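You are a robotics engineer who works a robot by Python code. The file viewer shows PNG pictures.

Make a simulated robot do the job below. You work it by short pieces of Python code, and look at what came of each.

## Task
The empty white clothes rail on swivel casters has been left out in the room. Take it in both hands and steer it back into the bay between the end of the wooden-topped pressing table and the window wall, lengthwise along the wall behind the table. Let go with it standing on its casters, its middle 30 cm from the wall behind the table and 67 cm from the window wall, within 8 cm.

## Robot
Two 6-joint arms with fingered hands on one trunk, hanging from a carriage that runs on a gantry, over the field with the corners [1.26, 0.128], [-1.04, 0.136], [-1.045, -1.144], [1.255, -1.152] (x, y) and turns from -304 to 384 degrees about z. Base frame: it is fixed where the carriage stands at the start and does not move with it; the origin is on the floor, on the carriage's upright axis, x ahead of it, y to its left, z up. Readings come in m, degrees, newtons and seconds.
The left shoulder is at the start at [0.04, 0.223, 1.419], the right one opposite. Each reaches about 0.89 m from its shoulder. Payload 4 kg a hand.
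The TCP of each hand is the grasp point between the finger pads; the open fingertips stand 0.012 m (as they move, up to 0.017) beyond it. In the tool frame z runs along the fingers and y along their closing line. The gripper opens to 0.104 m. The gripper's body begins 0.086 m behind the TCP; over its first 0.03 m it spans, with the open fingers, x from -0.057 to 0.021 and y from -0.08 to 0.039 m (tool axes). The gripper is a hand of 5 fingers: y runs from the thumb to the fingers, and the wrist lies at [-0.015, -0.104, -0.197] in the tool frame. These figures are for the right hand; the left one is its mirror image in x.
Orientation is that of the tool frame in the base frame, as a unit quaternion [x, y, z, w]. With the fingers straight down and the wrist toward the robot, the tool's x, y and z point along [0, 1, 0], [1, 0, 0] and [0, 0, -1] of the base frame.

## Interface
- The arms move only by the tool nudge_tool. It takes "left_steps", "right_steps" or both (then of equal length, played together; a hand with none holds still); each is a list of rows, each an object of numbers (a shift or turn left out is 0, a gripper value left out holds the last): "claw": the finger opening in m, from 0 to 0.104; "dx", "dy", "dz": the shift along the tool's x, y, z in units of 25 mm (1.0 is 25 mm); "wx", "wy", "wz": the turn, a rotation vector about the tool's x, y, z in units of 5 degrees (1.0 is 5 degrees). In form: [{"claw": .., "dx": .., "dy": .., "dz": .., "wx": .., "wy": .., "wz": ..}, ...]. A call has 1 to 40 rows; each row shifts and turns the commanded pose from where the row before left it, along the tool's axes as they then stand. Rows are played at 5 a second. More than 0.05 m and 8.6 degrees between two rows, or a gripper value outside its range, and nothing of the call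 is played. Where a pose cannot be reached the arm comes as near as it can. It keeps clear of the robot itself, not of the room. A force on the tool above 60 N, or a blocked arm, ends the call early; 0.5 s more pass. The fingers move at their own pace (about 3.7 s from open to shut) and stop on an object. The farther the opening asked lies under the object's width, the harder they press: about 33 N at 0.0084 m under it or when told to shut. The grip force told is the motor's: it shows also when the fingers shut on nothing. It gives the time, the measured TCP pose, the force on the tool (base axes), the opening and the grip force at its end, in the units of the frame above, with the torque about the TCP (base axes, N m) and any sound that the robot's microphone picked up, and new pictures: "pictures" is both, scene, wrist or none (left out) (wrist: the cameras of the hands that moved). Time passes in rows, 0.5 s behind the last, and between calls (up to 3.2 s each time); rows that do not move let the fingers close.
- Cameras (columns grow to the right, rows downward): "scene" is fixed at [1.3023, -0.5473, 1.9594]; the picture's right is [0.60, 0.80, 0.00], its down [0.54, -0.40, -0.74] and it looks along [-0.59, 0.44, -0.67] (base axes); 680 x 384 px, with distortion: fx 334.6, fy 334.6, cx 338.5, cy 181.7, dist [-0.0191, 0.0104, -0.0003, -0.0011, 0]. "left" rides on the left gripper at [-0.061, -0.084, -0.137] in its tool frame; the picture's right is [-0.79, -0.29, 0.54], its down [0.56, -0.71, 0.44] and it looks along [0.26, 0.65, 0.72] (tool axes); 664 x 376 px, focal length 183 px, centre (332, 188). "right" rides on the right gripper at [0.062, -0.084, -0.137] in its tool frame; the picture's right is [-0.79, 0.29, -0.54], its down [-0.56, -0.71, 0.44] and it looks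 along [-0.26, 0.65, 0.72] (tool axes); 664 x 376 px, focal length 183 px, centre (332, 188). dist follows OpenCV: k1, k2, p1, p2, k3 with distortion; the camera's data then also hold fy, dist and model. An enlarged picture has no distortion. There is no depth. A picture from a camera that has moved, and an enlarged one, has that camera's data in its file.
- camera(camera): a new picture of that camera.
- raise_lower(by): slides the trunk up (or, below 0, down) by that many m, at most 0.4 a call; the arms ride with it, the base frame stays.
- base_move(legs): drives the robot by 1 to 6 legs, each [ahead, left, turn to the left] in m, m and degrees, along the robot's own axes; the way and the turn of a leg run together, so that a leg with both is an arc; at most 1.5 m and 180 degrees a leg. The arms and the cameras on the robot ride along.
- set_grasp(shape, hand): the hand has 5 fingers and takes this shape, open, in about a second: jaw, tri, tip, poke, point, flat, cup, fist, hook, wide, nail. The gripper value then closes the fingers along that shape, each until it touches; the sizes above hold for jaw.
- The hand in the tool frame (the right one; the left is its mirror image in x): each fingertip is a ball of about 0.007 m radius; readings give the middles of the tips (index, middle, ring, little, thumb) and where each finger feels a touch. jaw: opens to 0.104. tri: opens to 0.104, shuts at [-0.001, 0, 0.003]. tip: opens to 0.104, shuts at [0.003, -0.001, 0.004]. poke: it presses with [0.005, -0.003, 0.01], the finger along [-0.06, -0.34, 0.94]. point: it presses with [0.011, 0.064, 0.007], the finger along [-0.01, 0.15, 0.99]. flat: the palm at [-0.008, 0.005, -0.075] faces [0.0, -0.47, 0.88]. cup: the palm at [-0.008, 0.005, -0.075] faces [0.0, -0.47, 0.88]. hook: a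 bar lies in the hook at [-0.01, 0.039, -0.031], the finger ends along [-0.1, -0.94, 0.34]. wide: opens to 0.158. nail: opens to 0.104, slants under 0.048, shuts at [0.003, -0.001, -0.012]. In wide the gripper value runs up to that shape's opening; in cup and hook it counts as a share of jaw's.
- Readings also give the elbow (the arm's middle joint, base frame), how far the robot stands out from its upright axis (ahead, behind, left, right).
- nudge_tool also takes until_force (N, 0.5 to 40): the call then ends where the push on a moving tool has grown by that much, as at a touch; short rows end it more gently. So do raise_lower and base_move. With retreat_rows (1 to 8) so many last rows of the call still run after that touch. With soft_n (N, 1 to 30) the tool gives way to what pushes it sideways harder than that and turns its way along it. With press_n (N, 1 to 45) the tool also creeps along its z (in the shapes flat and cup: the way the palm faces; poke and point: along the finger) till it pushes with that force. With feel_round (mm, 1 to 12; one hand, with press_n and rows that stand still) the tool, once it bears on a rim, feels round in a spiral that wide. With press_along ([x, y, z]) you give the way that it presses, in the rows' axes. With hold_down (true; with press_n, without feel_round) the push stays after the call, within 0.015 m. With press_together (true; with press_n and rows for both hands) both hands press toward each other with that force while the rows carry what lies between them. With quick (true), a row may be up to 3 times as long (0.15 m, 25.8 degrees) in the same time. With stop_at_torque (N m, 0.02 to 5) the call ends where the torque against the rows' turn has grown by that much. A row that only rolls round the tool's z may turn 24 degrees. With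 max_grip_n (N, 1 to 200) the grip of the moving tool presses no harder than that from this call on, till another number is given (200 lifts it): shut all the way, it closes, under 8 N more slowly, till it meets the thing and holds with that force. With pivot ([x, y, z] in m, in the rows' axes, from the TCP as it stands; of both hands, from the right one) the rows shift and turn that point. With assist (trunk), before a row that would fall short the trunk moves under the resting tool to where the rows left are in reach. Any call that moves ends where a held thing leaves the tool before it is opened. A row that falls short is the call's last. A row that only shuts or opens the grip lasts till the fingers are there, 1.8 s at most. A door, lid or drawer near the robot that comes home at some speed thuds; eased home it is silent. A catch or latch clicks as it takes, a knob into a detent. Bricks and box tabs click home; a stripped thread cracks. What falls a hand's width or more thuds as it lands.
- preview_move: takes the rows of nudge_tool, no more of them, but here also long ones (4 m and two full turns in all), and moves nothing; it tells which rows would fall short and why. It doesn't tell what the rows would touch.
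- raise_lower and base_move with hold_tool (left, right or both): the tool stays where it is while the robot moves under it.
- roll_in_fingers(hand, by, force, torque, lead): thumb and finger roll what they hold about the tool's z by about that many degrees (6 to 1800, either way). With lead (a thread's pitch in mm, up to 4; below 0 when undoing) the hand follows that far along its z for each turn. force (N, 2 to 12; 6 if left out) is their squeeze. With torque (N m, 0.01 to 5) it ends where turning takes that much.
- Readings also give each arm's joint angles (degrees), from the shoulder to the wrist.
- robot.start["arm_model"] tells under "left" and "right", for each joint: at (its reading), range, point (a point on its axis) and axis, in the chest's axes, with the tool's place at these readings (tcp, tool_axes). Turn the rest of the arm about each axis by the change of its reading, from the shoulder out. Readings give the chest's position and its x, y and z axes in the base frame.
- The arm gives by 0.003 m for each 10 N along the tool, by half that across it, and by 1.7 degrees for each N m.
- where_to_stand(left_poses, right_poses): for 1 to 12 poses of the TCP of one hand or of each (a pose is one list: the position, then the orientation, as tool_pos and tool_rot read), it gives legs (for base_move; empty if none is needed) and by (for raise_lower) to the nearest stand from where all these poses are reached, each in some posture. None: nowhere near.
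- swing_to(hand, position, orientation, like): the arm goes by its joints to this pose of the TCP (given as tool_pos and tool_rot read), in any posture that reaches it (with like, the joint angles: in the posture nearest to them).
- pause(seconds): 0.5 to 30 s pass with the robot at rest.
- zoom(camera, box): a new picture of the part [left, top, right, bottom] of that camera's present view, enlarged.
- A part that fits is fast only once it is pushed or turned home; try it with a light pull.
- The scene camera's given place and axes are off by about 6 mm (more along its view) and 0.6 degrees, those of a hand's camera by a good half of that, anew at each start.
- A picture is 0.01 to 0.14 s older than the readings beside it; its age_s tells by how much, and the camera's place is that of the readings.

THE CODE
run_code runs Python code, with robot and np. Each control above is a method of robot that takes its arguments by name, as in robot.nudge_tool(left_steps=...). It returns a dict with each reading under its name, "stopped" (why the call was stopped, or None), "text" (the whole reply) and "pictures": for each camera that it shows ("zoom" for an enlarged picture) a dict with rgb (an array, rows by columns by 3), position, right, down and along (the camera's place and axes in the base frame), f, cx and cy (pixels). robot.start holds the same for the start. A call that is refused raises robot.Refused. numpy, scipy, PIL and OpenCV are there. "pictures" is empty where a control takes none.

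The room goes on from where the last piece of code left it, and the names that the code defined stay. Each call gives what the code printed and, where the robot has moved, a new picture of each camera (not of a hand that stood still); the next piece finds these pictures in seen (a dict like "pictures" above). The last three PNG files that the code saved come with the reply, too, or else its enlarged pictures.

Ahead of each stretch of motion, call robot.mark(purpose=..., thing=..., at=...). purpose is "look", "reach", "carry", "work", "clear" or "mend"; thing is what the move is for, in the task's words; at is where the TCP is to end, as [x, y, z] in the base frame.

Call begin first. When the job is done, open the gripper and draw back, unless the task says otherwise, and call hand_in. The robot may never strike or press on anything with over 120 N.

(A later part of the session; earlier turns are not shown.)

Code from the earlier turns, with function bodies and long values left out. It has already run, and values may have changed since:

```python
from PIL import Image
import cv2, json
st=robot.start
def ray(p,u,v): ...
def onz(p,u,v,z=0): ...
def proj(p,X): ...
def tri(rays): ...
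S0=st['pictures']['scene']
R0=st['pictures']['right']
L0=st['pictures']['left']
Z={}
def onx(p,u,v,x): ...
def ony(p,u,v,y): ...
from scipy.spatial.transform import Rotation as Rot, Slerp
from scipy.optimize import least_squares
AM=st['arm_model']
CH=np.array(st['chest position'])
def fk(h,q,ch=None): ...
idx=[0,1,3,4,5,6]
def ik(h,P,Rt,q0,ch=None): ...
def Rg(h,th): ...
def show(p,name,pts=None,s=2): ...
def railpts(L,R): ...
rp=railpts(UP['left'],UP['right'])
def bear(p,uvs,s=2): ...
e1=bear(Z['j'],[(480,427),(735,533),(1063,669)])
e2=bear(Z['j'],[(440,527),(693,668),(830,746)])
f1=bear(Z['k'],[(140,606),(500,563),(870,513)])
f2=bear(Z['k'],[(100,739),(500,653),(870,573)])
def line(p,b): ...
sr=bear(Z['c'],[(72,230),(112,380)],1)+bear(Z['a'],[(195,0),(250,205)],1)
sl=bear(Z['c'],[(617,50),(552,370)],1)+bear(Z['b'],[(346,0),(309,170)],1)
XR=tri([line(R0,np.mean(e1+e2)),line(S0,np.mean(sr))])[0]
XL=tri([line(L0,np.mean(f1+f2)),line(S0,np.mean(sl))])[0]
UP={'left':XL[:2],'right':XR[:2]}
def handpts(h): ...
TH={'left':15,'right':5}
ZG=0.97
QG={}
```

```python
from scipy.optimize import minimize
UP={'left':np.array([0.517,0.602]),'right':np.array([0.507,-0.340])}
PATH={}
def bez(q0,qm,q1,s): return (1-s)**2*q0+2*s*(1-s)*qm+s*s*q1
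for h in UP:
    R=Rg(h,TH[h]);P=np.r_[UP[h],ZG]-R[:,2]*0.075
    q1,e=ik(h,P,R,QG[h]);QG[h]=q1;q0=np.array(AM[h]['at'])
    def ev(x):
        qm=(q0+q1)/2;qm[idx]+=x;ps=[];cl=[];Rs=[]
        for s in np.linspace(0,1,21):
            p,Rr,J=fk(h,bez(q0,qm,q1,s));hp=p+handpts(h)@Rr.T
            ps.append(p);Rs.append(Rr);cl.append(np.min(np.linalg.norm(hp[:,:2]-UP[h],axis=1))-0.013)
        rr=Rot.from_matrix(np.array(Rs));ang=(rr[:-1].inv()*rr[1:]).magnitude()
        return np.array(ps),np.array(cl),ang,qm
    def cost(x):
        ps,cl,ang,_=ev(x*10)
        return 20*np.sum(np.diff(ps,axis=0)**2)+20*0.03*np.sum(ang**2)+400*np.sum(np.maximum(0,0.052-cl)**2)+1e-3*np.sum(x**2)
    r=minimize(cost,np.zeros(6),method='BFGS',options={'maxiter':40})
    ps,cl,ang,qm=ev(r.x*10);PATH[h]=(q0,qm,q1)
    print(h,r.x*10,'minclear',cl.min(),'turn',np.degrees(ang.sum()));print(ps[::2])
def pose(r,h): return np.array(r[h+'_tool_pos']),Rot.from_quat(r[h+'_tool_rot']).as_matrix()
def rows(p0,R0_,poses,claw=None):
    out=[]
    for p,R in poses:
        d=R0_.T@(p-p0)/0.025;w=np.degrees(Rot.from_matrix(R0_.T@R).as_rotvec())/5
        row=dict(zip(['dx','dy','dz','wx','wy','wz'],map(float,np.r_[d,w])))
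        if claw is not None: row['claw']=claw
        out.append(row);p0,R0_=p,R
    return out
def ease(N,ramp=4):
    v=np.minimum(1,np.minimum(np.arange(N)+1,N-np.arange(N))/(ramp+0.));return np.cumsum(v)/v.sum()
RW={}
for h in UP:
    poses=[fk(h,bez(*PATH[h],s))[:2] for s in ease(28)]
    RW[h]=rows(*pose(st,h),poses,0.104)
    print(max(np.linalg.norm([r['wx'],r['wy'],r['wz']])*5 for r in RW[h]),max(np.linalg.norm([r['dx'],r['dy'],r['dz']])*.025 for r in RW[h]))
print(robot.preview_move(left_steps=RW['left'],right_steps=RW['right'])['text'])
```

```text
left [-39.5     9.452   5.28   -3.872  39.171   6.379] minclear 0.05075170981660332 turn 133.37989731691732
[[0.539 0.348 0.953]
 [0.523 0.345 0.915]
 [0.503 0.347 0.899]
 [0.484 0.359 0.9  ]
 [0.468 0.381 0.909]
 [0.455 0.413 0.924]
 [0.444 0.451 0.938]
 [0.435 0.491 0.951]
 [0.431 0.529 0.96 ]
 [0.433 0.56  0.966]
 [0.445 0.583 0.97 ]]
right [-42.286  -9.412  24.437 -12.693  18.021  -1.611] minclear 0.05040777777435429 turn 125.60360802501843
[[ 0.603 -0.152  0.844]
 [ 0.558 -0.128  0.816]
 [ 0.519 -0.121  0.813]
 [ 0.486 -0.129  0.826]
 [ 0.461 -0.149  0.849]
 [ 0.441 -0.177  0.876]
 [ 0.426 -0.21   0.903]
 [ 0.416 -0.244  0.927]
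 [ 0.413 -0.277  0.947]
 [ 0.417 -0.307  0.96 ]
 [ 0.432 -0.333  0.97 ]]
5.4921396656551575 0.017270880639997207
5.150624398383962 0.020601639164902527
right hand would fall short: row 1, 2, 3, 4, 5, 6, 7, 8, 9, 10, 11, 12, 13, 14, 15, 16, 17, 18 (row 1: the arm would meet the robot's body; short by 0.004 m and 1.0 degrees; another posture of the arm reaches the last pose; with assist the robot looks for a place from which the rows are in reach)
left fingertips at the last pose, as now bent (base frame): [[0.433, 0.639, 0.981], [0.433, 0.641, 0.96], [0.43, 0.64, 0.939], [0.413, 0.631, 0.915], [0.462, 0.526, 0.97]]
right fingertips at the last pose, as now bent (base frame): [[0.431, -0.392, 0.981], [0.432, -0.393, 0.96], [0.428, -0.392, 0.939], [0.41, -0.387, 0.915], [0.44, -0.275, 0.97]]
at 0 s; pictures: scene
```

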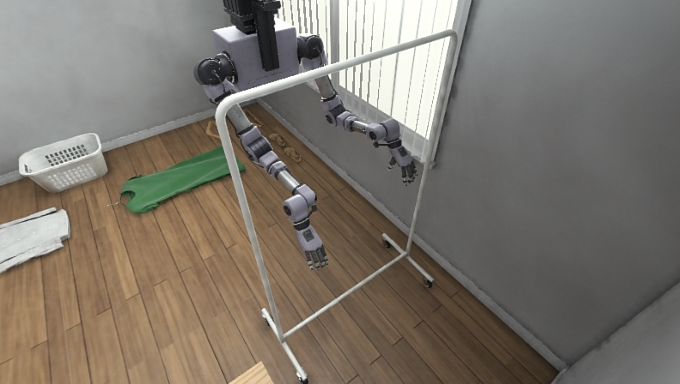

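```python
h='right';TH['right']=-3
R=Rg(h,TH[h]);P=np.r_[UP[h],ZG]-R[:,2]*0.075
q1,e=ik(h,P,R,QG[h]);QG[h]=q1;q0=np.array(AM[h]['at']);print(q1)
def cost2(x): return cost(np.r_[x[0],0.7,x[1:]])
r=minimize(cost2,np.zeros(5),method='BFGS',options={'maxiter':40})
ps,cl,ang,qm=ev(np.r_[r.x[0],0.7,r.x[1:]]*10);PATH[h]=(q0,qm,q1)
print(qm,'minclear',cl.min(),'turn',np.degrees(ang.sum()));print(ps[::2])
for h in UP:
    poses=[fk(h,bez(*PATH[h],s))[:2] for s in ease(28)]
    RW[h]=rows(*pose(st,h),poses,0.104)
pv=robot.preview_move(left_steps=RW['left'],right_steps=RW['right']);print(pv['text'],pv.keys())
```

```text
[-22.256   2.712   0.    103.976  80.767  35.512  14.362]
[ 18.907   2.061   0.     61.069  44.961  10.089 -39.243] minclear -0.00047833382754645243 turn 130.2287819001825
[[ 0.603 -0.152  0.844]
 [ 0.626 -0.157  0.85 ]
 [ 0.642 -0.169  0.862]
 [ 0.65  -0.187  0.878]
 [ 0.647 -0.21   0.894]
 [ 0.634 -0.236  0.91 ]
 [ 0.611 -0.263  0.923]
 [ 0.578 -0.288  0.934]
 [ 0.536 -0.309  0.945]
 [ 0.487 -0.328  0.956]
 [ 0.432 -0.344  0.97 ]]
every row is in reach
left fingertips at the last pose, as now bent (base frame): [[0.433, 0.639, 0.981], [0.433, 0.641, 0.96], [0.43, 0.64, 0.939], [0.413, 0.631, 0.915], [0.462, 0.526, 0.97]]
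right fingertips at the last pose, as now bent (base frame): [[0.439, -0.402, 0.981], [0.44, -0.403, 0.96], [0.436, -0.403, 0.939], [0.418, -0.4, 0.915], [0.432, -0.285, 0.97]] dict_keys(['stopped', 'text', 'every row is in reach', 'left fingertips at the last pose, as now bent (base frame)', 'right fingertips at the last pose, as now bent (base frame)', 'pictures'])
at 0 s; pictures: scene
```

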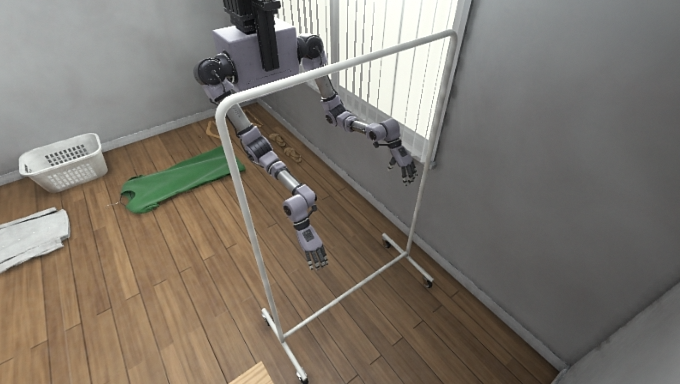

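```python
def handpts(h):
    s=-1 if h=='left' else 1
    outline=np.array([[0.074,0.012],[0.074,-0.04],[0.039,-0.086],[0.0,-0.14],[-0.06,-0.21],[-0.14,-0.19],[-0.10,-0.13],[-0.08,-0.086],[-0.068,0.012]])
    P=[]
    for a,b in zip(outline[:-1],outline[1:]):
        for t in np.linspace(0,1,6):
            y,z=a+(b-a)*t
            for x in (-0.061,-0.02,0.024): P.append([s*x,y,z])
    return np.array(P+[[s*0.075,-0.084,-0.137]])
h='right';q1=QG[h];q0=np.array(AM[h]['at'])
r=minimize(cost2,np.array([-4.2,2.4,-1.2,1.8,0]),method='L-BFGS-B',bounds=[(-6,-2),(0,4),(-4,4),(-4,4),(-4,4)])
ps,cl,ang,qm=ev(np.r_[r.x[0],0.7,r.x[1:]]*10);PATH[h]=(q0,qm,q1)
print(qm,'minclear',cl.min(),'turn',np.degrees(ang.sum()));print(ps[::2])
for h in UP:
    poses=[fk(h,bez(*PATH[h],s))[:2] for s in ease(28)]
    print(h,np.array([np.min(np.linalg.norm((p+handpts(h)@R.T)[:,:2]-UP[h],axis=1))-0.013 for p,R in poses]))
    print(np.array([bez(*PATH[h],s) for s in ease(28)]).round(0)[:,idx].T)
    RW[h]=rows(*pose(st,h),poses,0.104)
pv=robot.preview_move(left_steps=RW['left'],right_steps=RW['right']);print(pv['text'])
```

```text
[-48.246   2.061   0.    115.336  55.292   1.55    9.843] minclear 0.049944893576529176 turn 120.46187726869023
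[[ 0.603 -0.152  0.844]
 [ 0.544 -0.157  0.805]
 [ 0.494 -0.166  0.796]
 [ 0.455 -0.181  0.809]
 [ 0.428 -0.198  0.834]
 [ 0.41  -0.219  0.863]
 [ 0.4   -0.243  0.893]
 [ 0.397 -0.268  0.918]
 [ 0.402 -0.294  0.939]
 [ 0.413 -0.32   0.956]
 [ 0.432 -0.344  0.97 ]]
left [0.178 0.175 0.17  0.165 0.161 0.157 0.152 0.146 0.139 0.129 0.118 0.107 0.097 0.088 0.078 0.066 0.056 0.051 0.051 0.052 0.052 0.056 0.063 0.07  0.077 0.082
 0.082 0.08 ]
[[  9.   7.   4.   1.  -2.  -5.  -8. -11. -13. -15. -17. -18. -20. -21. -21. -22. -22. -22. -22. -21. -21. -20. -18. -17. -15. -14. -12. -12.]
 [ 13.  14.  15.  16.  18.  19.  20.  21.  22.  23.  24.  25.  25.  26.  27.  27.  28.  28.  29.  29.  29.  29.  30.  30.  30.  30.  30.  30.]
 [ 96.  96.  96.  96.  96.  95.  95.  95.  95.  95.  94.  94.  94.  93.  93.  93.  92.  92.  91.  91.  90.  89.  89.  88.  87.  87.  86.  86.]
 [ 13.  15.  18.  21.  25.  28.  32.  36.  39.  43.  47.  51.  54.  58.  62.  66.  70.  74.  77.  81.  85.  89.  93.  97. 101. 104. 107. 108.]
 [-67. -63. -57. -49. -42. -35. -29. -22. -16. -10.  -4.   1.   6.  11.  16.  20.  24.  28.  32.  36.  39.  42.  44.  47.  49.  50.  51.  52.]
 [  2.   2.   3.   4.   5.   7.   8.   9.   9.  10.  11.  12.  13.  14.  14.  15.  16.  16.  17.  17.  18.  18.  19.  19.  19.  19.  20.  20.]]
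right [0.11  0.101 0.089 0.079 0.071 0.067 0.063 0.058 0.052 0.05  0.052 0.055 0.055 0.054 0.055 0.056 0.055 0.053 0.051 0.051 0.054 0.058 0.063 0.069 0.075 0.08
 0.083 0.08 ]
[[ 21.  18.  14.   9.   4.   0.  -4.  -8. -11. -15. -17. -20. -22. -24. -26. -27. -28. -29. -29. -29. -29. -28. -28. -26. -25. -24. -23. -22.]
 [-12. -12. -11. -10.  -9.  -8.  -7.  -6.  -5.  -4.  -3.  -3.  -2.  -1.  -1.  -0.   0.   1.   1.   1.   2.   2.   2.   2.   3.   3.   3.   3.]
 [ 58.  60.  63.  68.  72.  75.  79.  82.  85.  88.  91.  94.  96.  98. 100. 101. 102. 104. 104. 105. 106. 106. 106. 106. 105. 105. 104. 104.]
 [-17. -14.  -9.  -4.   2.   7.  12.  17.  22.  26.  31.  35.  39.  43.  47.  51.  54.  58.  61.  64.  67.  70.  73.  75.  78.  79.  80.  81.]
 [-42. -40. -38. -34. -31. -27. -24. -20. -17. -14. -11.  -7.  -4.  -1.   2.   5.   8.  11.  14.  17.  20.  23.  26.  29.  31.  33.  35.  36.]
 [ 10.  10.  10.  10.  10.  10.  10.  10.  10.  11.  11.  11.  11.  11.  11.  11.  12.  12.  12.  12.  13.  13.  13.  14.  14.  14.  14.  14.]]
right hand would fall short: row 2, 3, 4, 5, 6, 7, 8, 9, 10, 11, 12, 13, 14, 15, 16, 17, 18, 19, 20, 21 (row 2: the arm would meet the robot's body; short by 0.016 m and 3.0 degrees; another posture of the arm reaches the last pose; with assist the robot looks for a place from which the rows are in reach)
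left fingertips at the last pose, as now bent (base frame): [[0.433, 0.639, 0.981], [0.433, 0.641, 0.96], [0.43, 0.64, 0.939], [0.413, 0.631, 0.915], [0.462, 0.526, 0.97]]
right fingertips at the last pose, as now bent (base frame): [[0.439, -0.402, 0.981], [0.44, -0.403, 0.96], [0.436, -0.403, 0.939], [0.418, -0.4, 0.915], [0.432, -0.285, 0.97]]
at 0 s; pictures: scene
```

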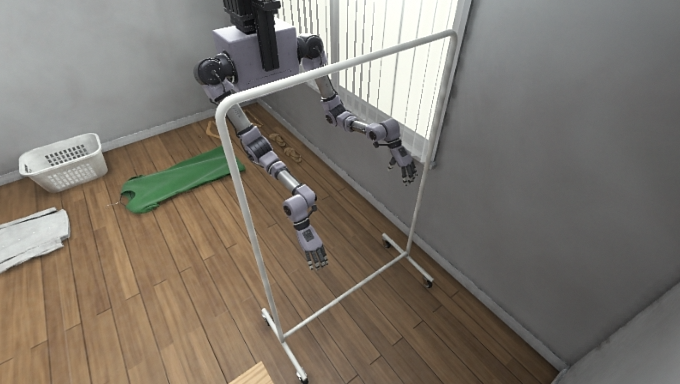

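```python
h='right';q0=np.array(AM[h]['at'])
def okq(a,b):
    qa=q0.copy();qa[1]=5;qb=qa.copy();qb[0]=a;qb[3]=q0[3]+(q0[0]-a)*0.9;qc=qb.copy();qc[1]=b
    qs=[q0+(qa-q0)*s for s in np.linspace(.2,1,5)]+[qa+(qb-qa)*s for s in np.linspace(.1,1,10)]+[qb+(qc-qb)*s for s in np.linspace(.2,1,5)]
    t=robot.preview_move(right_steps=rows(*pose(st,h),[fk(h,q)[:2] for q in qs]))['text']
    return t.startswith('every')
for a in (20,15,10,0,-10,-20,-30):
    print(a,[(b,okq(a,b)) for b in (-12,-10,-8,-6,-4,-2,0,2,4)])
```

```text
20 [(-12, True), (-10, True), (-8, True), (-6, True), (-4, True), (-2, True), (0, True), (2, True), (4, True)]
15 [(-12, False), (-10, True), (-8, True), (-6, True), (-4, True), (-2, True), (0, True), (2, True), (4, True)]
10 [(-12, False), (-10, True), (-8, True), (-6, True), (-4, True), (-2, True), (0, True), (2, True), (4, True)]
0 [(-12, False), (-10, True), (-8, True), (-6, True), (-4, True), (-2, True), (0, True), (2, True), (4, True)]
-10 [(-12, False), (-10, True), (-8, True), (-6, True), (-4, True), (-2, True), (0, True), (2, True), (4, True)]
-20 [(-12, False), (-10, True), (-8, True), (-6, True), (-4, True), (-2, True), (0, True), (2, True), (4, True)]
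-30 [(-12, False), (-10, True), (-8, True), (-6, True), (-4, True), (-2, True), (0, True), (2, True), (4, True)]
at 0 s; pictures: scene
```

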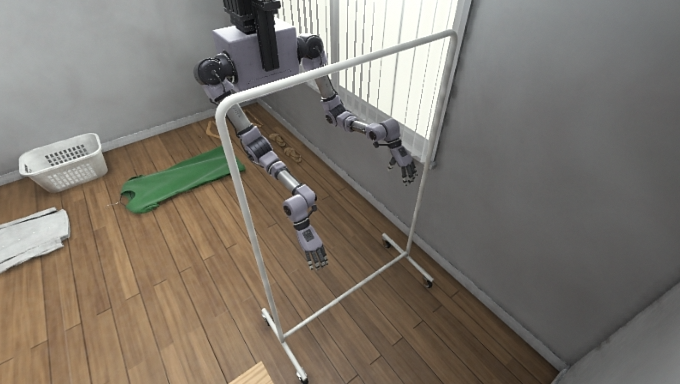

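```python
QS={}
for h in UP:
    qs=np.array([bez(*PATH[h],s) for s in ease(28)])
    if h=='right':
        qs[:6,1]=[-11.4,-10.2,-9.4,-8.8,-8.2,-7.5]
    QS[h]=qs
    poses=[fk(h,q)[:2] for q in qs]
    print(h,min(np.min(np.linalg.norm((p+handpts(h)@R.T)[:,:2]-UP[h],axis=1))-0.013 for p,R in poses))
    RW[h]=rows(*pose(st,h),poses,0.104)
pv=robot.preview_move(left_steps=RW['left'],right_steps=RW['right']);print(pv['text'])
```

```text
left 0.050751709816603416
right 0.04975088005409041
every row is in reach
left fingertips at the last pose, as now bent (base frame): [[0.433, 0.639, 0.981], [0.433, 0.641, 0.96], [0.43, 0.64, 0.939], [0.413, 0.631, 0.915], [0.462, 0.526, 0.97]]
right fingertips at the last pose, as now bent (base frame): [[0.439, -0.402, 0.981], [0.44, -0.403, 0.96], [0.436, -0.403, 0.939], [0.418, -0.4, 0.915], [0.432, -0.285, 0.97]]
at 0 s; pictures: scene
```

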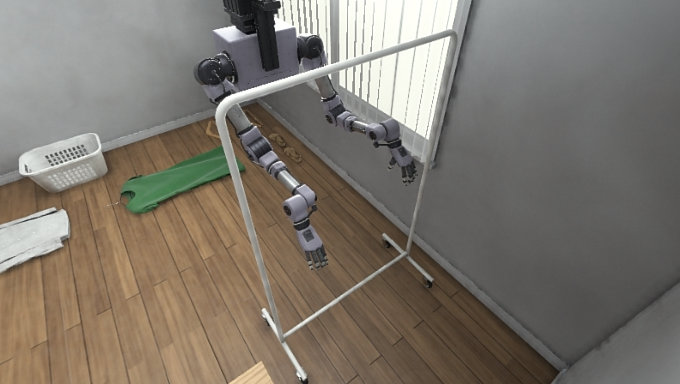

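```python
robot.mark(purpose='reach',thing='white clothes rail',at=[0.507,-0.340,0.97])
r1=robot.nudge_tool(left_steps=RW['left'],right_steps=RW['right'])
print(r1['text'])
```

```text
time: 6.1
left_tool_pos: [0.4438, 0.5808, 0.9703]
left_tool_rot: [-0.093, 0.701, 0.091, 0.701]
left_force: [-0.7, -0.3, 0.5]
left_ft_torque: [0.0, 0.02, 0.01]
left_finger_gap: 0.1035
left_gripper_force: 0.0
left_shape: jaw
left_fingertips: [[-0.0108, 0.0581, 0.0035], [0.0108, 0.0593, 0.0039], [0.0316, 0.0587, -0.0001], [0.055, 0.0546, -0.0174], [0.0002, -0.0588, 0.0018]]
left_joint angles: [-12.2, 29.8, 0.0, 86.7, 108.2, 51.7, 19.3]
left_elbow: [0.0051, 0.3957, 1.1219]
right_tool_pos: [0.4324, -0.3454, 0.9699]
right_tool_rot: [0.706, 0.018, 0.707, -0.019]
right_force: [-0.1, -0.4, 0.4]
right_ft_torque: [0.0, 0.02, -0.01]
right_finger_gap: 0.1035
right_gripper_force: 0.0
right_shape: jaw
right_fingertips: [[0.0107, 0.058, 0.003], [-0.0096, 0.0584, 0.003], [-0.0306, 0.0588, 0.001], [-0.056, 0.0552, -0.0182], [-0.0005, -0.0582, 0.0016]]
right_joint angles: [-22.4, 2.9, 0.0, 104.2, 81.0, 35.5, 14.5]
right_elbow: [-0.0603, -0.24, 1.0895]
left joints allow a turn about the tool's z of: [70.0, -50.0]
right joints allow a turn about the tool's z of: [60.0, -240.0]
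trunk travel left (down, up): [-0.752, 0.048]
robot x, y, heading: [-0.0004, 0.002, -0.0]
stands out: [0.471, 0.119, 0.652, 0.423]
chest position: [-0.0007, 0.0, 1.4193]
chest axes: [[1.0, 0.0, 0.0], [0.0, 1.0, -0.0001], [0.0, 0.0001, 1.0]]
at 6 s; pictures: scene, right, left
```

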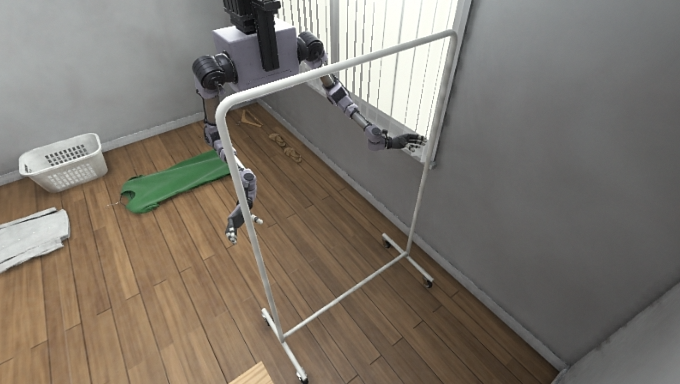

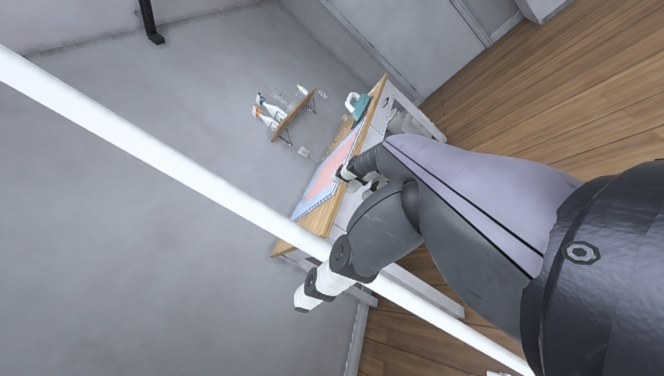

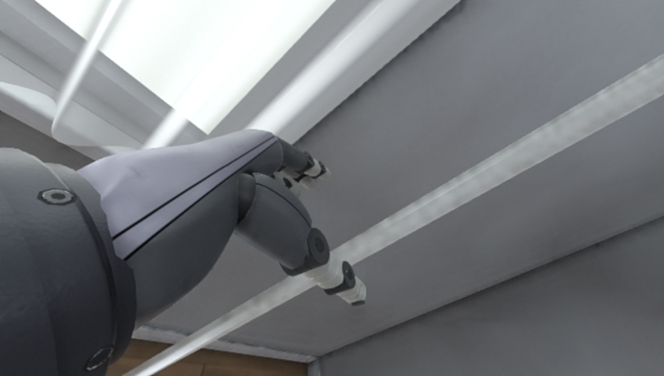

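```python
R1=seen['right'];L1=seen['left']
def edges(p,u,v0,v1):
    g=p['rgb'][v0:v1,u-1:u+2].astype(float).mean((1,2));d=np.diff(g)
    def pk(i):
        w=np.abs(d[i-1:i+2]);return v0+i+0.5+(w[2]-w[0])/w.sum()+0.5
    return (u+.5,pk(np.argmax(d))),(u+.5,pk(np.argmin(d)))
BE={}
for h,p,us in (('right',R1,[(60,55,125),(140,105,170),(220,160,220)]),('left',L1,[(420,185,240),(520,120,185),(620,60,130)])):
    B=np.array([bear(p,edges(p,*u),1) for u in us]);print(h,B);BE[h]=B.mean(0)
XR=tri([line(R0,np.mean(e1+e2)),line(R1,BE['right'].mean())])[0];XL=tri([line(L0,np.mean(f1+f2)),line(L1,BE['left'].mean())])[0]
for X,p,h in((XR,R1,'right'),(XL,L1,'left')):
    print(h,X,'dia',2*np.linalg.norm((X-p['position'])[:2])*np.sin(np.radians(abs(np.diff(BE[h])[0])/2)))
    P,R=pose(r1,h);print(' in tool',R.T@(np.r_[X[:2],P[2]]-P))
```

```text
right [[-23.9   -17.698]
 [-23.725 -17.65 ]
 [-23.486 -17.539]]
left [[39.938 33.094]
 [39.936 33.159]
 [40.003 33.172]]
right [ 0.507 -0.349  0.   ] dia 0.024557313192840265
 in tool [-0.     0.008  0.074]
left [0.517 0.602 0.   ] dia 0.027039193966438748
 in tool [-0.     0.002  0.076]
at 6 s; pictures: none, as the robot has not moved
```

```python
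UP={'left':np.array([0.516,0.600]),'right':np.array([0.507,-0.348])}
for h in UP:
    P,R=pose(r1,h);Rt=Rg(h,TH[h]);G=np.r_[UP[h],ZG]+Rt[:,2]*0.007
    sl=Slerp([0,1],Rot.from_matrix([R,Rt]))
    es=ease(8,3)
    RW[h]=rows(P,R,[(P+(G-P)*s,sl(min(s,1)).as_matrix()) for s in es])
    for row,c in zip(RW[h],np.linspace(0.10,0.062,8)): row['claw']=float(c)
    RW[h]+=[{'claw':0.0},{'claw':0.0},{'claw':0.0}]
pv=robot.preview_move(left_steps=RW['left'],right_steps=RW['right'])['text'];print(pv)
if pv.startswith('every'):
    robot.mark(purpose='reach',thing='white clothes rail',at=[0.514,-0.348,0.97])
    r2=robot.nudge_tool(left_steps=RW['left'],right_steps=RW['right'])
    print(r2['text'])
```

```text
every row is in reach
left fingertips at the last pose, as now bent (base frame): [[0.511, 0.66, 0.981], [0.512, 0.662, 0.96], [0.508, 0.661, 0.939], [0.492, 0.652, 0.915], [0.541, 0.547, 0.97]]
right fingertips at the last pose, as now bent (base frame): [[0.521, -0.404, 0.981], [0.522, -0.405, 0.96], [0.518, -0.406, 0.939], [0.499, -0.402, 0.915], [0.513, -0.288, 0.97]]
time: 12.0
left_tool_pos: [0.5234, 0.5987, 0.9693]
left_tool_rot: [-0.09, 0.7, 0.097, 0.701]
left_force: [-0.1, -2.8, 0.6]
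left_mean force: [-1.26, -9.72, 1.88]
left_ft_torque: [0.1, -0.04, 0.04]
left_finger_gap: 0.0047
left_gripper_force: 33.1
left_shape: jaw
left_fingertips: [[-0.0054, -0.0012, 0.0024], [0.0099, -0.0066, -0.0018], [0.0271, -0.001, 0.0001], [0.0443, 0.0056, -0.0109], [-0.0001, -0.0127, -0.0003]]
left_touch: [[-0.0066, 0.0063, -0.0187], -, -, [0.0447, 0.0044, -0.0182], [0.0002, -0.0184, -0.021]]
left_joint angles: [3.6, 26.3, 0.0, 70.5, 102.4, 45.4, 19.7]
left_elbow: [0.0881, 0.375, 1.1117]
right_tool_pos: [0.5145, -0.3438, 0.9702]
right_tool_rot: [0.707, 0.014, 0.707, -0.019]
right_force: [0.9, 3.1, 0.3]
right_mean force: [0.42, 5.77, 0.67]
right_ft_torque: [-0.02, 0.03, -0.09]
right_finger_gap: 0.0087
right_gripper_force: 32.5
right_shape: jaw
right_fingertips: [[0.0065, 0.0076, 0.0022], [-0.0103, 0.007, 0.0005], [-0.0252, 0.0067, -0.0018], [-0.0509, 0.0373, -0.011], [-0.0016, 0.0039, -0.0026]]
right_touch: [-, -, -, -, [-0.0015, -0.0039, -0.0273]]
right_joint angles: [-9.5, 2.9, 0.0, 94.4, 85.8, 34.8, 9.0]
right_elbow: [0.0121, -0.2432, 1.0745]
left joints allow a turn about the tool's z of: [30.0, -40.0]
right joints allow a turn about the tool's z of: [50.0, -280.0]
trunk travel left (down, up): [-0.752, 0.048]
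robot x, y, heading: [-0.0004, 0.0021, -0.0]
stands out: [0.539, 0.094, 0.63, 0.396]
chest position: [-0.0006, 0.0002, 1.4193]
chest axes: [[1.0, 0.0002, 0.0001], [-0.0002, 1.0, 0.0], [-0.0001, 0.0, 1.0]]
stopped in row 11 (right hand): the held thing left the tool; the commanded pose is now the measured one
at 12 s; pictures: scene, right, left
```

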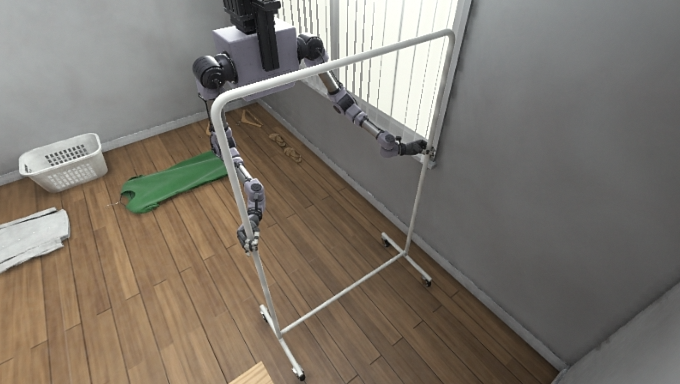

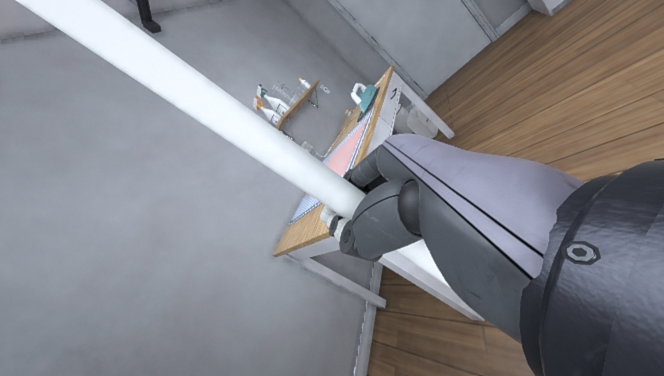

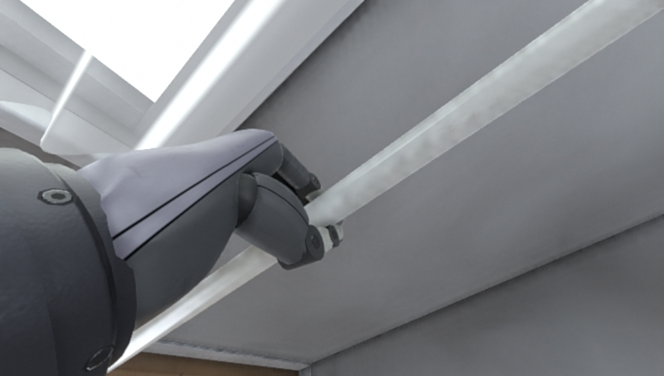

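```python
R2=seen['right'];L2=seen['left'];S2=seen['scene']
for h,p,us in (('right',R2,[(140,10,115),(200,55,150),(250,90,175)]),('left',L2,[(400,120,190),(480,65,140),(560,10,95)])):
    B=np.array([bear(p,edges(p,*u),1) for u in us]);print(h,B);b=B.mean(0)
    d=(0.0125 if h=='right' else 0.0133)/np.sin(np.radians(abs(b[1]-b[0])/2));o,dd=line(p,b.mean());X=o+dd*d
    P,R=pose(r2,h);print(X,' in tool',R.T@(np.r_[X[:2],P[2]]-P))
def zm(c,b): return robot.zoom(camera=c,box=b)['pictures']['zoom']
def grid(ps,name):
    ims=[cv2.resize(p['rgb'],(680,385)) for p in ps]
    Image.fromarray(np.vstack([np.hstack(ims[i:i+2]) for i in range(0,len(ims),2)])).save(name)
g=[zm('scene',[205,215,295,266]),zm('scene',[380,125,470,176]),zm('right',[270,150,450,270]),zm('left',[220,150,400,270])]
grid(g,'g1.png')
g2=[zm('scene',[230,280,380,384]),zm('scene',[360,210,470,300]),Z['a'],Z['b']]
grid(g2,'g2.png')
```

```text
right [[-43.898 -33.32 ]
 [-43.938 -33.311]
 [-43.924 -33.361]]
[ 0.479 -0.35   0.   ]  in tool [ 0.     0.005 -0.036]
left [[57.856 47.279]
 [57.944 47.316]
 [58.003 47.326]]
[0.5   0.596 0.   ]  in tool [-0.     0.004 -0.023]
at 12 s; pictures: g1.png, g2.png
```

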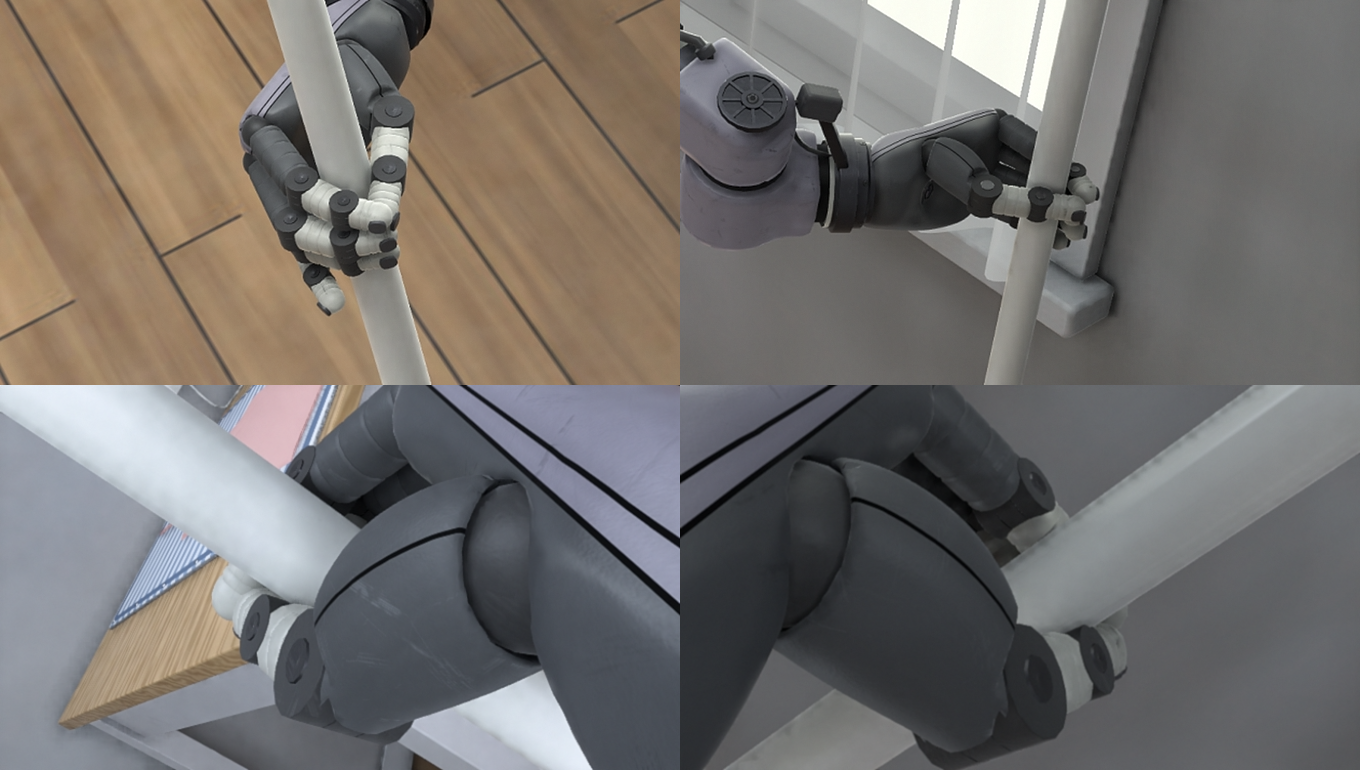

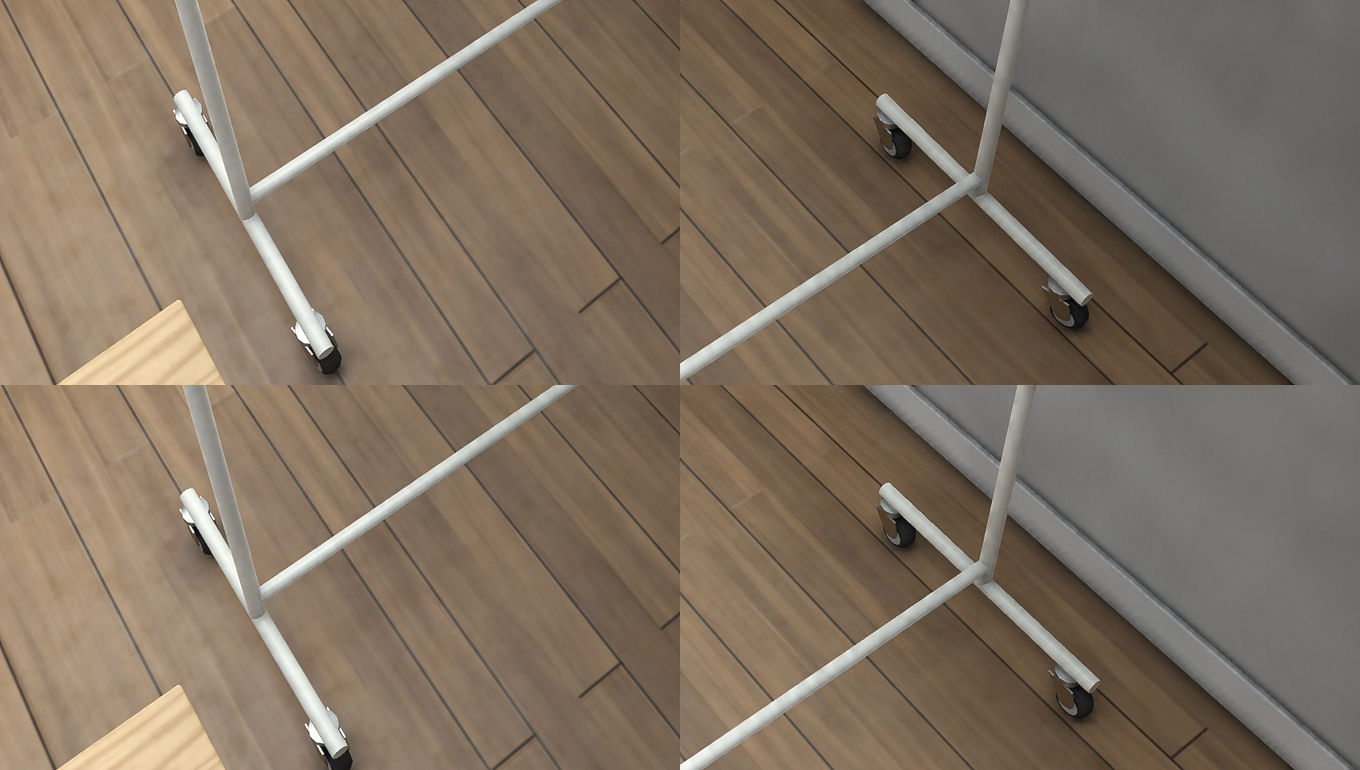

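```python
UP={'left':np.array([0.5000,0.5868]),'right':np.array([0.4828,-0.3526])}
GG={}
for h in UP:
    P,R=pose(r2,h);Rt=Rg(h,TH[h]);G=np.r_[UP[h],ZG]-Rt[:,2]*0.004;GG[h]=G
    sl=Slerp([0,1],Rot.from_matrix([R,Rt]))
    RW[h]=[{'claw':0.04}]+rows(P,R,[(P+(G-P)*s,sl(min(s,1)).as_matrix()) for s in ease(5,2)],0.048)
pv=robot.preview_move(left_steps=RW['left'],right_steps=RW['right'])['text'];print(pv)
if pv.startswith('every'):
    robot.mark(purpose='mend',thing='white clothes rail',at=[float(x) for x in GG['right']])
    r3=robot.nudge_tool(left_steps=RW['left'],right_steps=RW['right'])
    print(r3['text'])
    g=[zm('scene',[205,215,295,266]),zm('scene',[380,125,470,176]),zm('right',[270,150,450,270]),zm('left',[220,150,400,270])]
    grid(g,'g1.png')
```

```text
every row is in reach
left fingertips at the last pose, as now bent (base frame): [[0.498, 0.587, 0.976], [0.497, 0.582, 0.961], [0.496, 0.587, 0.945], [0.484, 0.591, 0.927], [0.499, 0.575, 0.971]]
right fingertips at the last pose, as now bent (base frame): [[0.481, -0.36, 0.976], [0.48, -0.36, 0.96], [0.477, -0.361, 0.944], [0.47, -0.391, 0.919], [0.476, -0.358, 0.969]]
time: 14.9
left_tool_pos: [0.4966, 0.5885, 0.9715]
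left_tool_rot: [-0.096, 0.702, 0.091, 0.7]
left_force: [-0.4, 0.1, 0.0]
left_ft_torque: [-0.03, 0.0, 0.0]
left_finger_gap: 0.0483
left_gripper_force: 0.0
left_shape: jaw
left_fingertips: [[-0.008, 0.0302, 0.0038], [0.0099, 0.0314, 0.0045], [0.0285, 0.0308, -0.0003], [0.0499, 0.0312, -0.0113], [0.0, -0.0318, 0.0033]]
left_joint angles: [-2.7, 27.4, 0.0, 78.4, 106.7, 48.0, 17.5]
left_elbow: [0.0549, 0.3838, 1.1099]
right_tool_pos: [0.4787, -0.3518, 0.9698]
right_tool_rot: [0.707, 0.021, 0.706, -0.018]
right_force: [-0.6, -1.3, 0.6]
right_ft_torque: [0.02, -0.02, -0.01]
right_finger_gap: 0.0457
right_gripper_force: 0.1
right_shape: jaw
right_fingertips: [[0.0084, 0.0315, 0.0042], [-0.0099, 0.0313, 0.0044], [-0.0292, 0.0306, 0.0], [-0.0494, 0.0313, -0.0122], [-0.0005, -0.0321, 0.0026]]
right_joint angles: [-15.2, 4.7, 0.0, 99.0, 85.6, 35.1, 10.8]
right_elbow: [-0.0195, -0.2508, 1.0802]
left joints allow a turn about the tool's z of: [50.0, -50.0]
right joints allow a turn about the tool's z of: [50.0, -270.0]
trunk travel left (down, up): [-0.752, 0.048]
robot x, y, heading: [-0.0004, 0.002, -0.0]
stands out: [0.519, 0.094, 0.643, 0.419]
chest position: [-0.0007, 0.0001, 1.4193]
chest axes: [[1.0, 0.0, -0.0001], [0.0, 1.0, 0.0], [0.0001, 0.0, 1.0]]
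at 15 s; pictures: scene, right, left, g1.png
```

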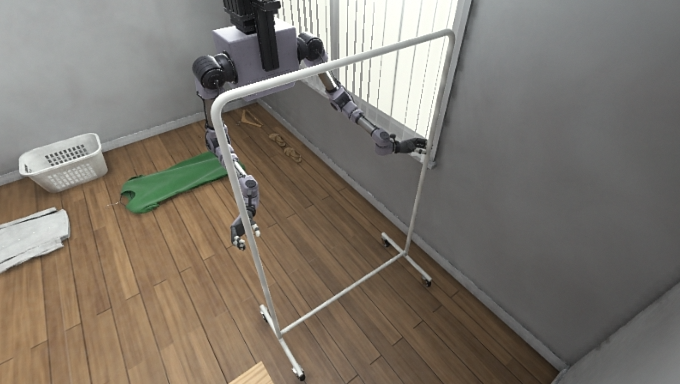

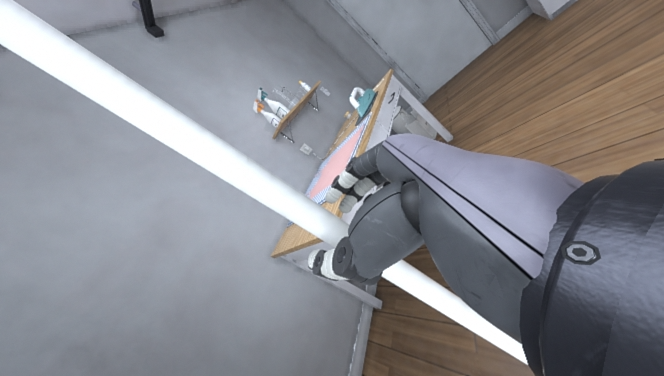

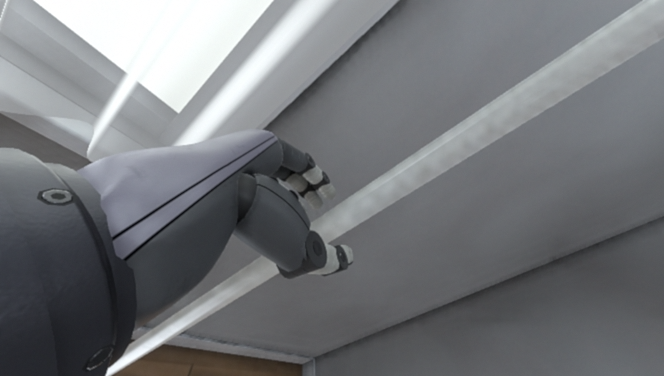

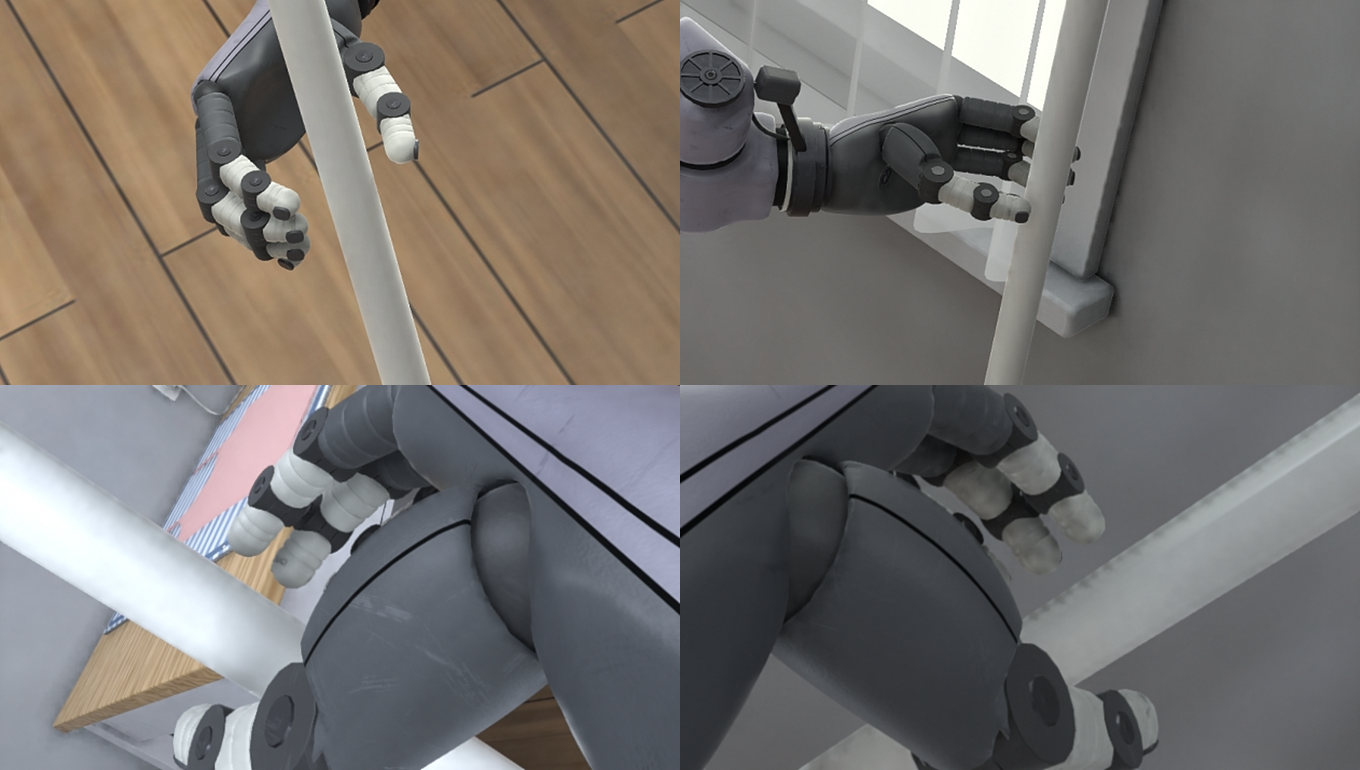

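```python
def b1(p,u,v): return bear(p,[(u*p['rgb'].shape[1]/680,v*p['rgb'].shape[0]/385)],1)[0]
def tb(p,X): d=X-p['position'];return np.degrees(np.arctan2(d[1],d[0]))
obs={'right':[(g[0],{0:(284,204),4:(400,148)},[(319,180),(373,180)]),(g[2],{0:(252,533-385),1:(296,565-385)},[(130,512-385),(130,610-385)])],
     'left':[(g[1],{4:(1017-680,210)},[(1026-680,190),(1064-680,190)]),(g[3],{0:(1081-680,520-385),1:(1038-680,551-385)},[(1200-680,497-385),(1200-680,594-385)])]}
TT={}
for h in obs:
    P,R=pose(r3,h);tips=P+np.array(r3[h+'_fingertips'])@R.T;ls=[]
    for p,ref,ed in obs[h]:
        off=[tb(p,tips[i])-b1(p,*uv) for i,uv in ref.items()];be=[b1(p,*uv) for uv in ed]
        print(h,np.round(off,2),np.round(be,2));ls.append(line(p,np.mean(be)+np.mean(off)))
    X=tri(ls)[0];TT[h]=R.T@(np.r_[X[:2],P[2]]-P);print(h,X,TT[h]*1000)
```

```text
right [0.47 0.45] [166.88 165.2 ]
right [1.1  1.05] [-31.84 -24.06]
right [ 0.483 -0.351  0.   ] [ 0.011 -0.9    4.725]
left [0.47] [125.1  124.13]
left [-2.36 -2.16] [51.91 44.13]
left [0.503 0.591 0.   ] [-0.029  0.551  6.881]
at 15 s; pictures: none, as the robot has not moved
```

```python
robot.mark(purpose='reach',thing='white clothes rail',at=[0.481,-0.352,0.97])
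r4=robot.nudge_tool(left_steps=[{'dz':0.004/0.025,'claw':0.04},{'claw':0.0},{'claw':0.0}],right_steps=[{'dz':0.0025/0.025,'dy':-0.0005/0.025,'claw':0.04},{'claw':0.0},{'claw':0.0}],max_grip_n=22)
print(r4['text'])
g=[zm('scene',[205,215,295,266]),zm('scene',[380,125,470,176]),zm('right',[270,150,450,270]),zm('left',[220,150,400,270])]
grid(g,'g1.png')
```

```text
time: 16.9
left_tool_pos: [0.4993, 0.5891, 0.971]
left_tool_rot: [-0.096, 0.702, 0.091, 0.7]
left_force: [-1.4, 0.1, 1.3]
left_mean force: [-0.04, 0.66, 0.37]
left_ft_torque: [0.05, 0.01, 0.03]
left_finger_gap: 0.0192
left_gripper_force: 22.0
left_shape: jaw
left_fingertips: [[-0.0068, 0.0157, 0.0033], [0.0104, 0.0162, 0.0037], [0.0269, 0.0172, -0.0006], [0.0457, 0.0116, -0.0116], [-0.0002, -0.018, 0.0026]]
left_touch: [[-0.007, 0.0113, 0.0022], [0.0098, 0.0111, 0.0046], [0.0269, 0.0121, 0.0005], -, [-0.0003, -0.0145, 0.0024]]
left_joint angles: [-1.9, 27.3, 0.0, 77.5, 106.4, 47.7, 17.5]
left_elbow: [0.0609, 0.3801, 1.1133]
right_tool_pos: [0.483, -0.3527, 0.9697]
right_tool_rot: [0.708, 0.022, 0.706, -0.017]
right_force: [1.2, -1.4, 0.4]
right_mean force: [1.52, -1.11, 0.74]
right_ft_torque: [-0.17, 0.07, -0.02]
right_finger_gap: 0.0153
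right_gripper_force: 22.0
right_shape: jaw
right_fingertips: [[0.0073, 0.0137, 0.004], [-0.0098, 0.0139, 0.0044], [-0.0268, 0.0149, -0.0002], [-0.0463, 0.0108, -0.0119], [0.0001, -0.0175, 0.0033]]
right_touch: [[0.0072, 0.0092, 0.0024], [-0.0104, 0.0105, 0.0032], [-0.0276, 0.0107, 0.0003], [-0.0451, 0.0081, -0.0086], [0.001, -0.0139, 0.0018]]
right_joint angles: [-14.7, 4.6, 0.0, 98.5, 85.5, 35.1, 10.4]
right_elbow: [-0.0174, -0.2501, 1.0781]
left joints allow a turn about the tool's z of: [50.0, -40.0]
right joints allow a turn about the tool's z of: [50.0, -280.0]
trunk travel left (down, up): [-0.752, 0.048]
robot x, y, heading: [-0.0004, 0.002, -0.0]
stands out: [0.519, 0.094, 0.635, 0.408]
chest position: [-0.0006, 0.0001, 1.4193]
chest axes: [[1.0, 0.0, 0.0002], [0.0, 1.0, -0.0001], [-0.0002, 0.0001, 1.0]]
at 17 s; pictures: scene, right, left, g1.png
```

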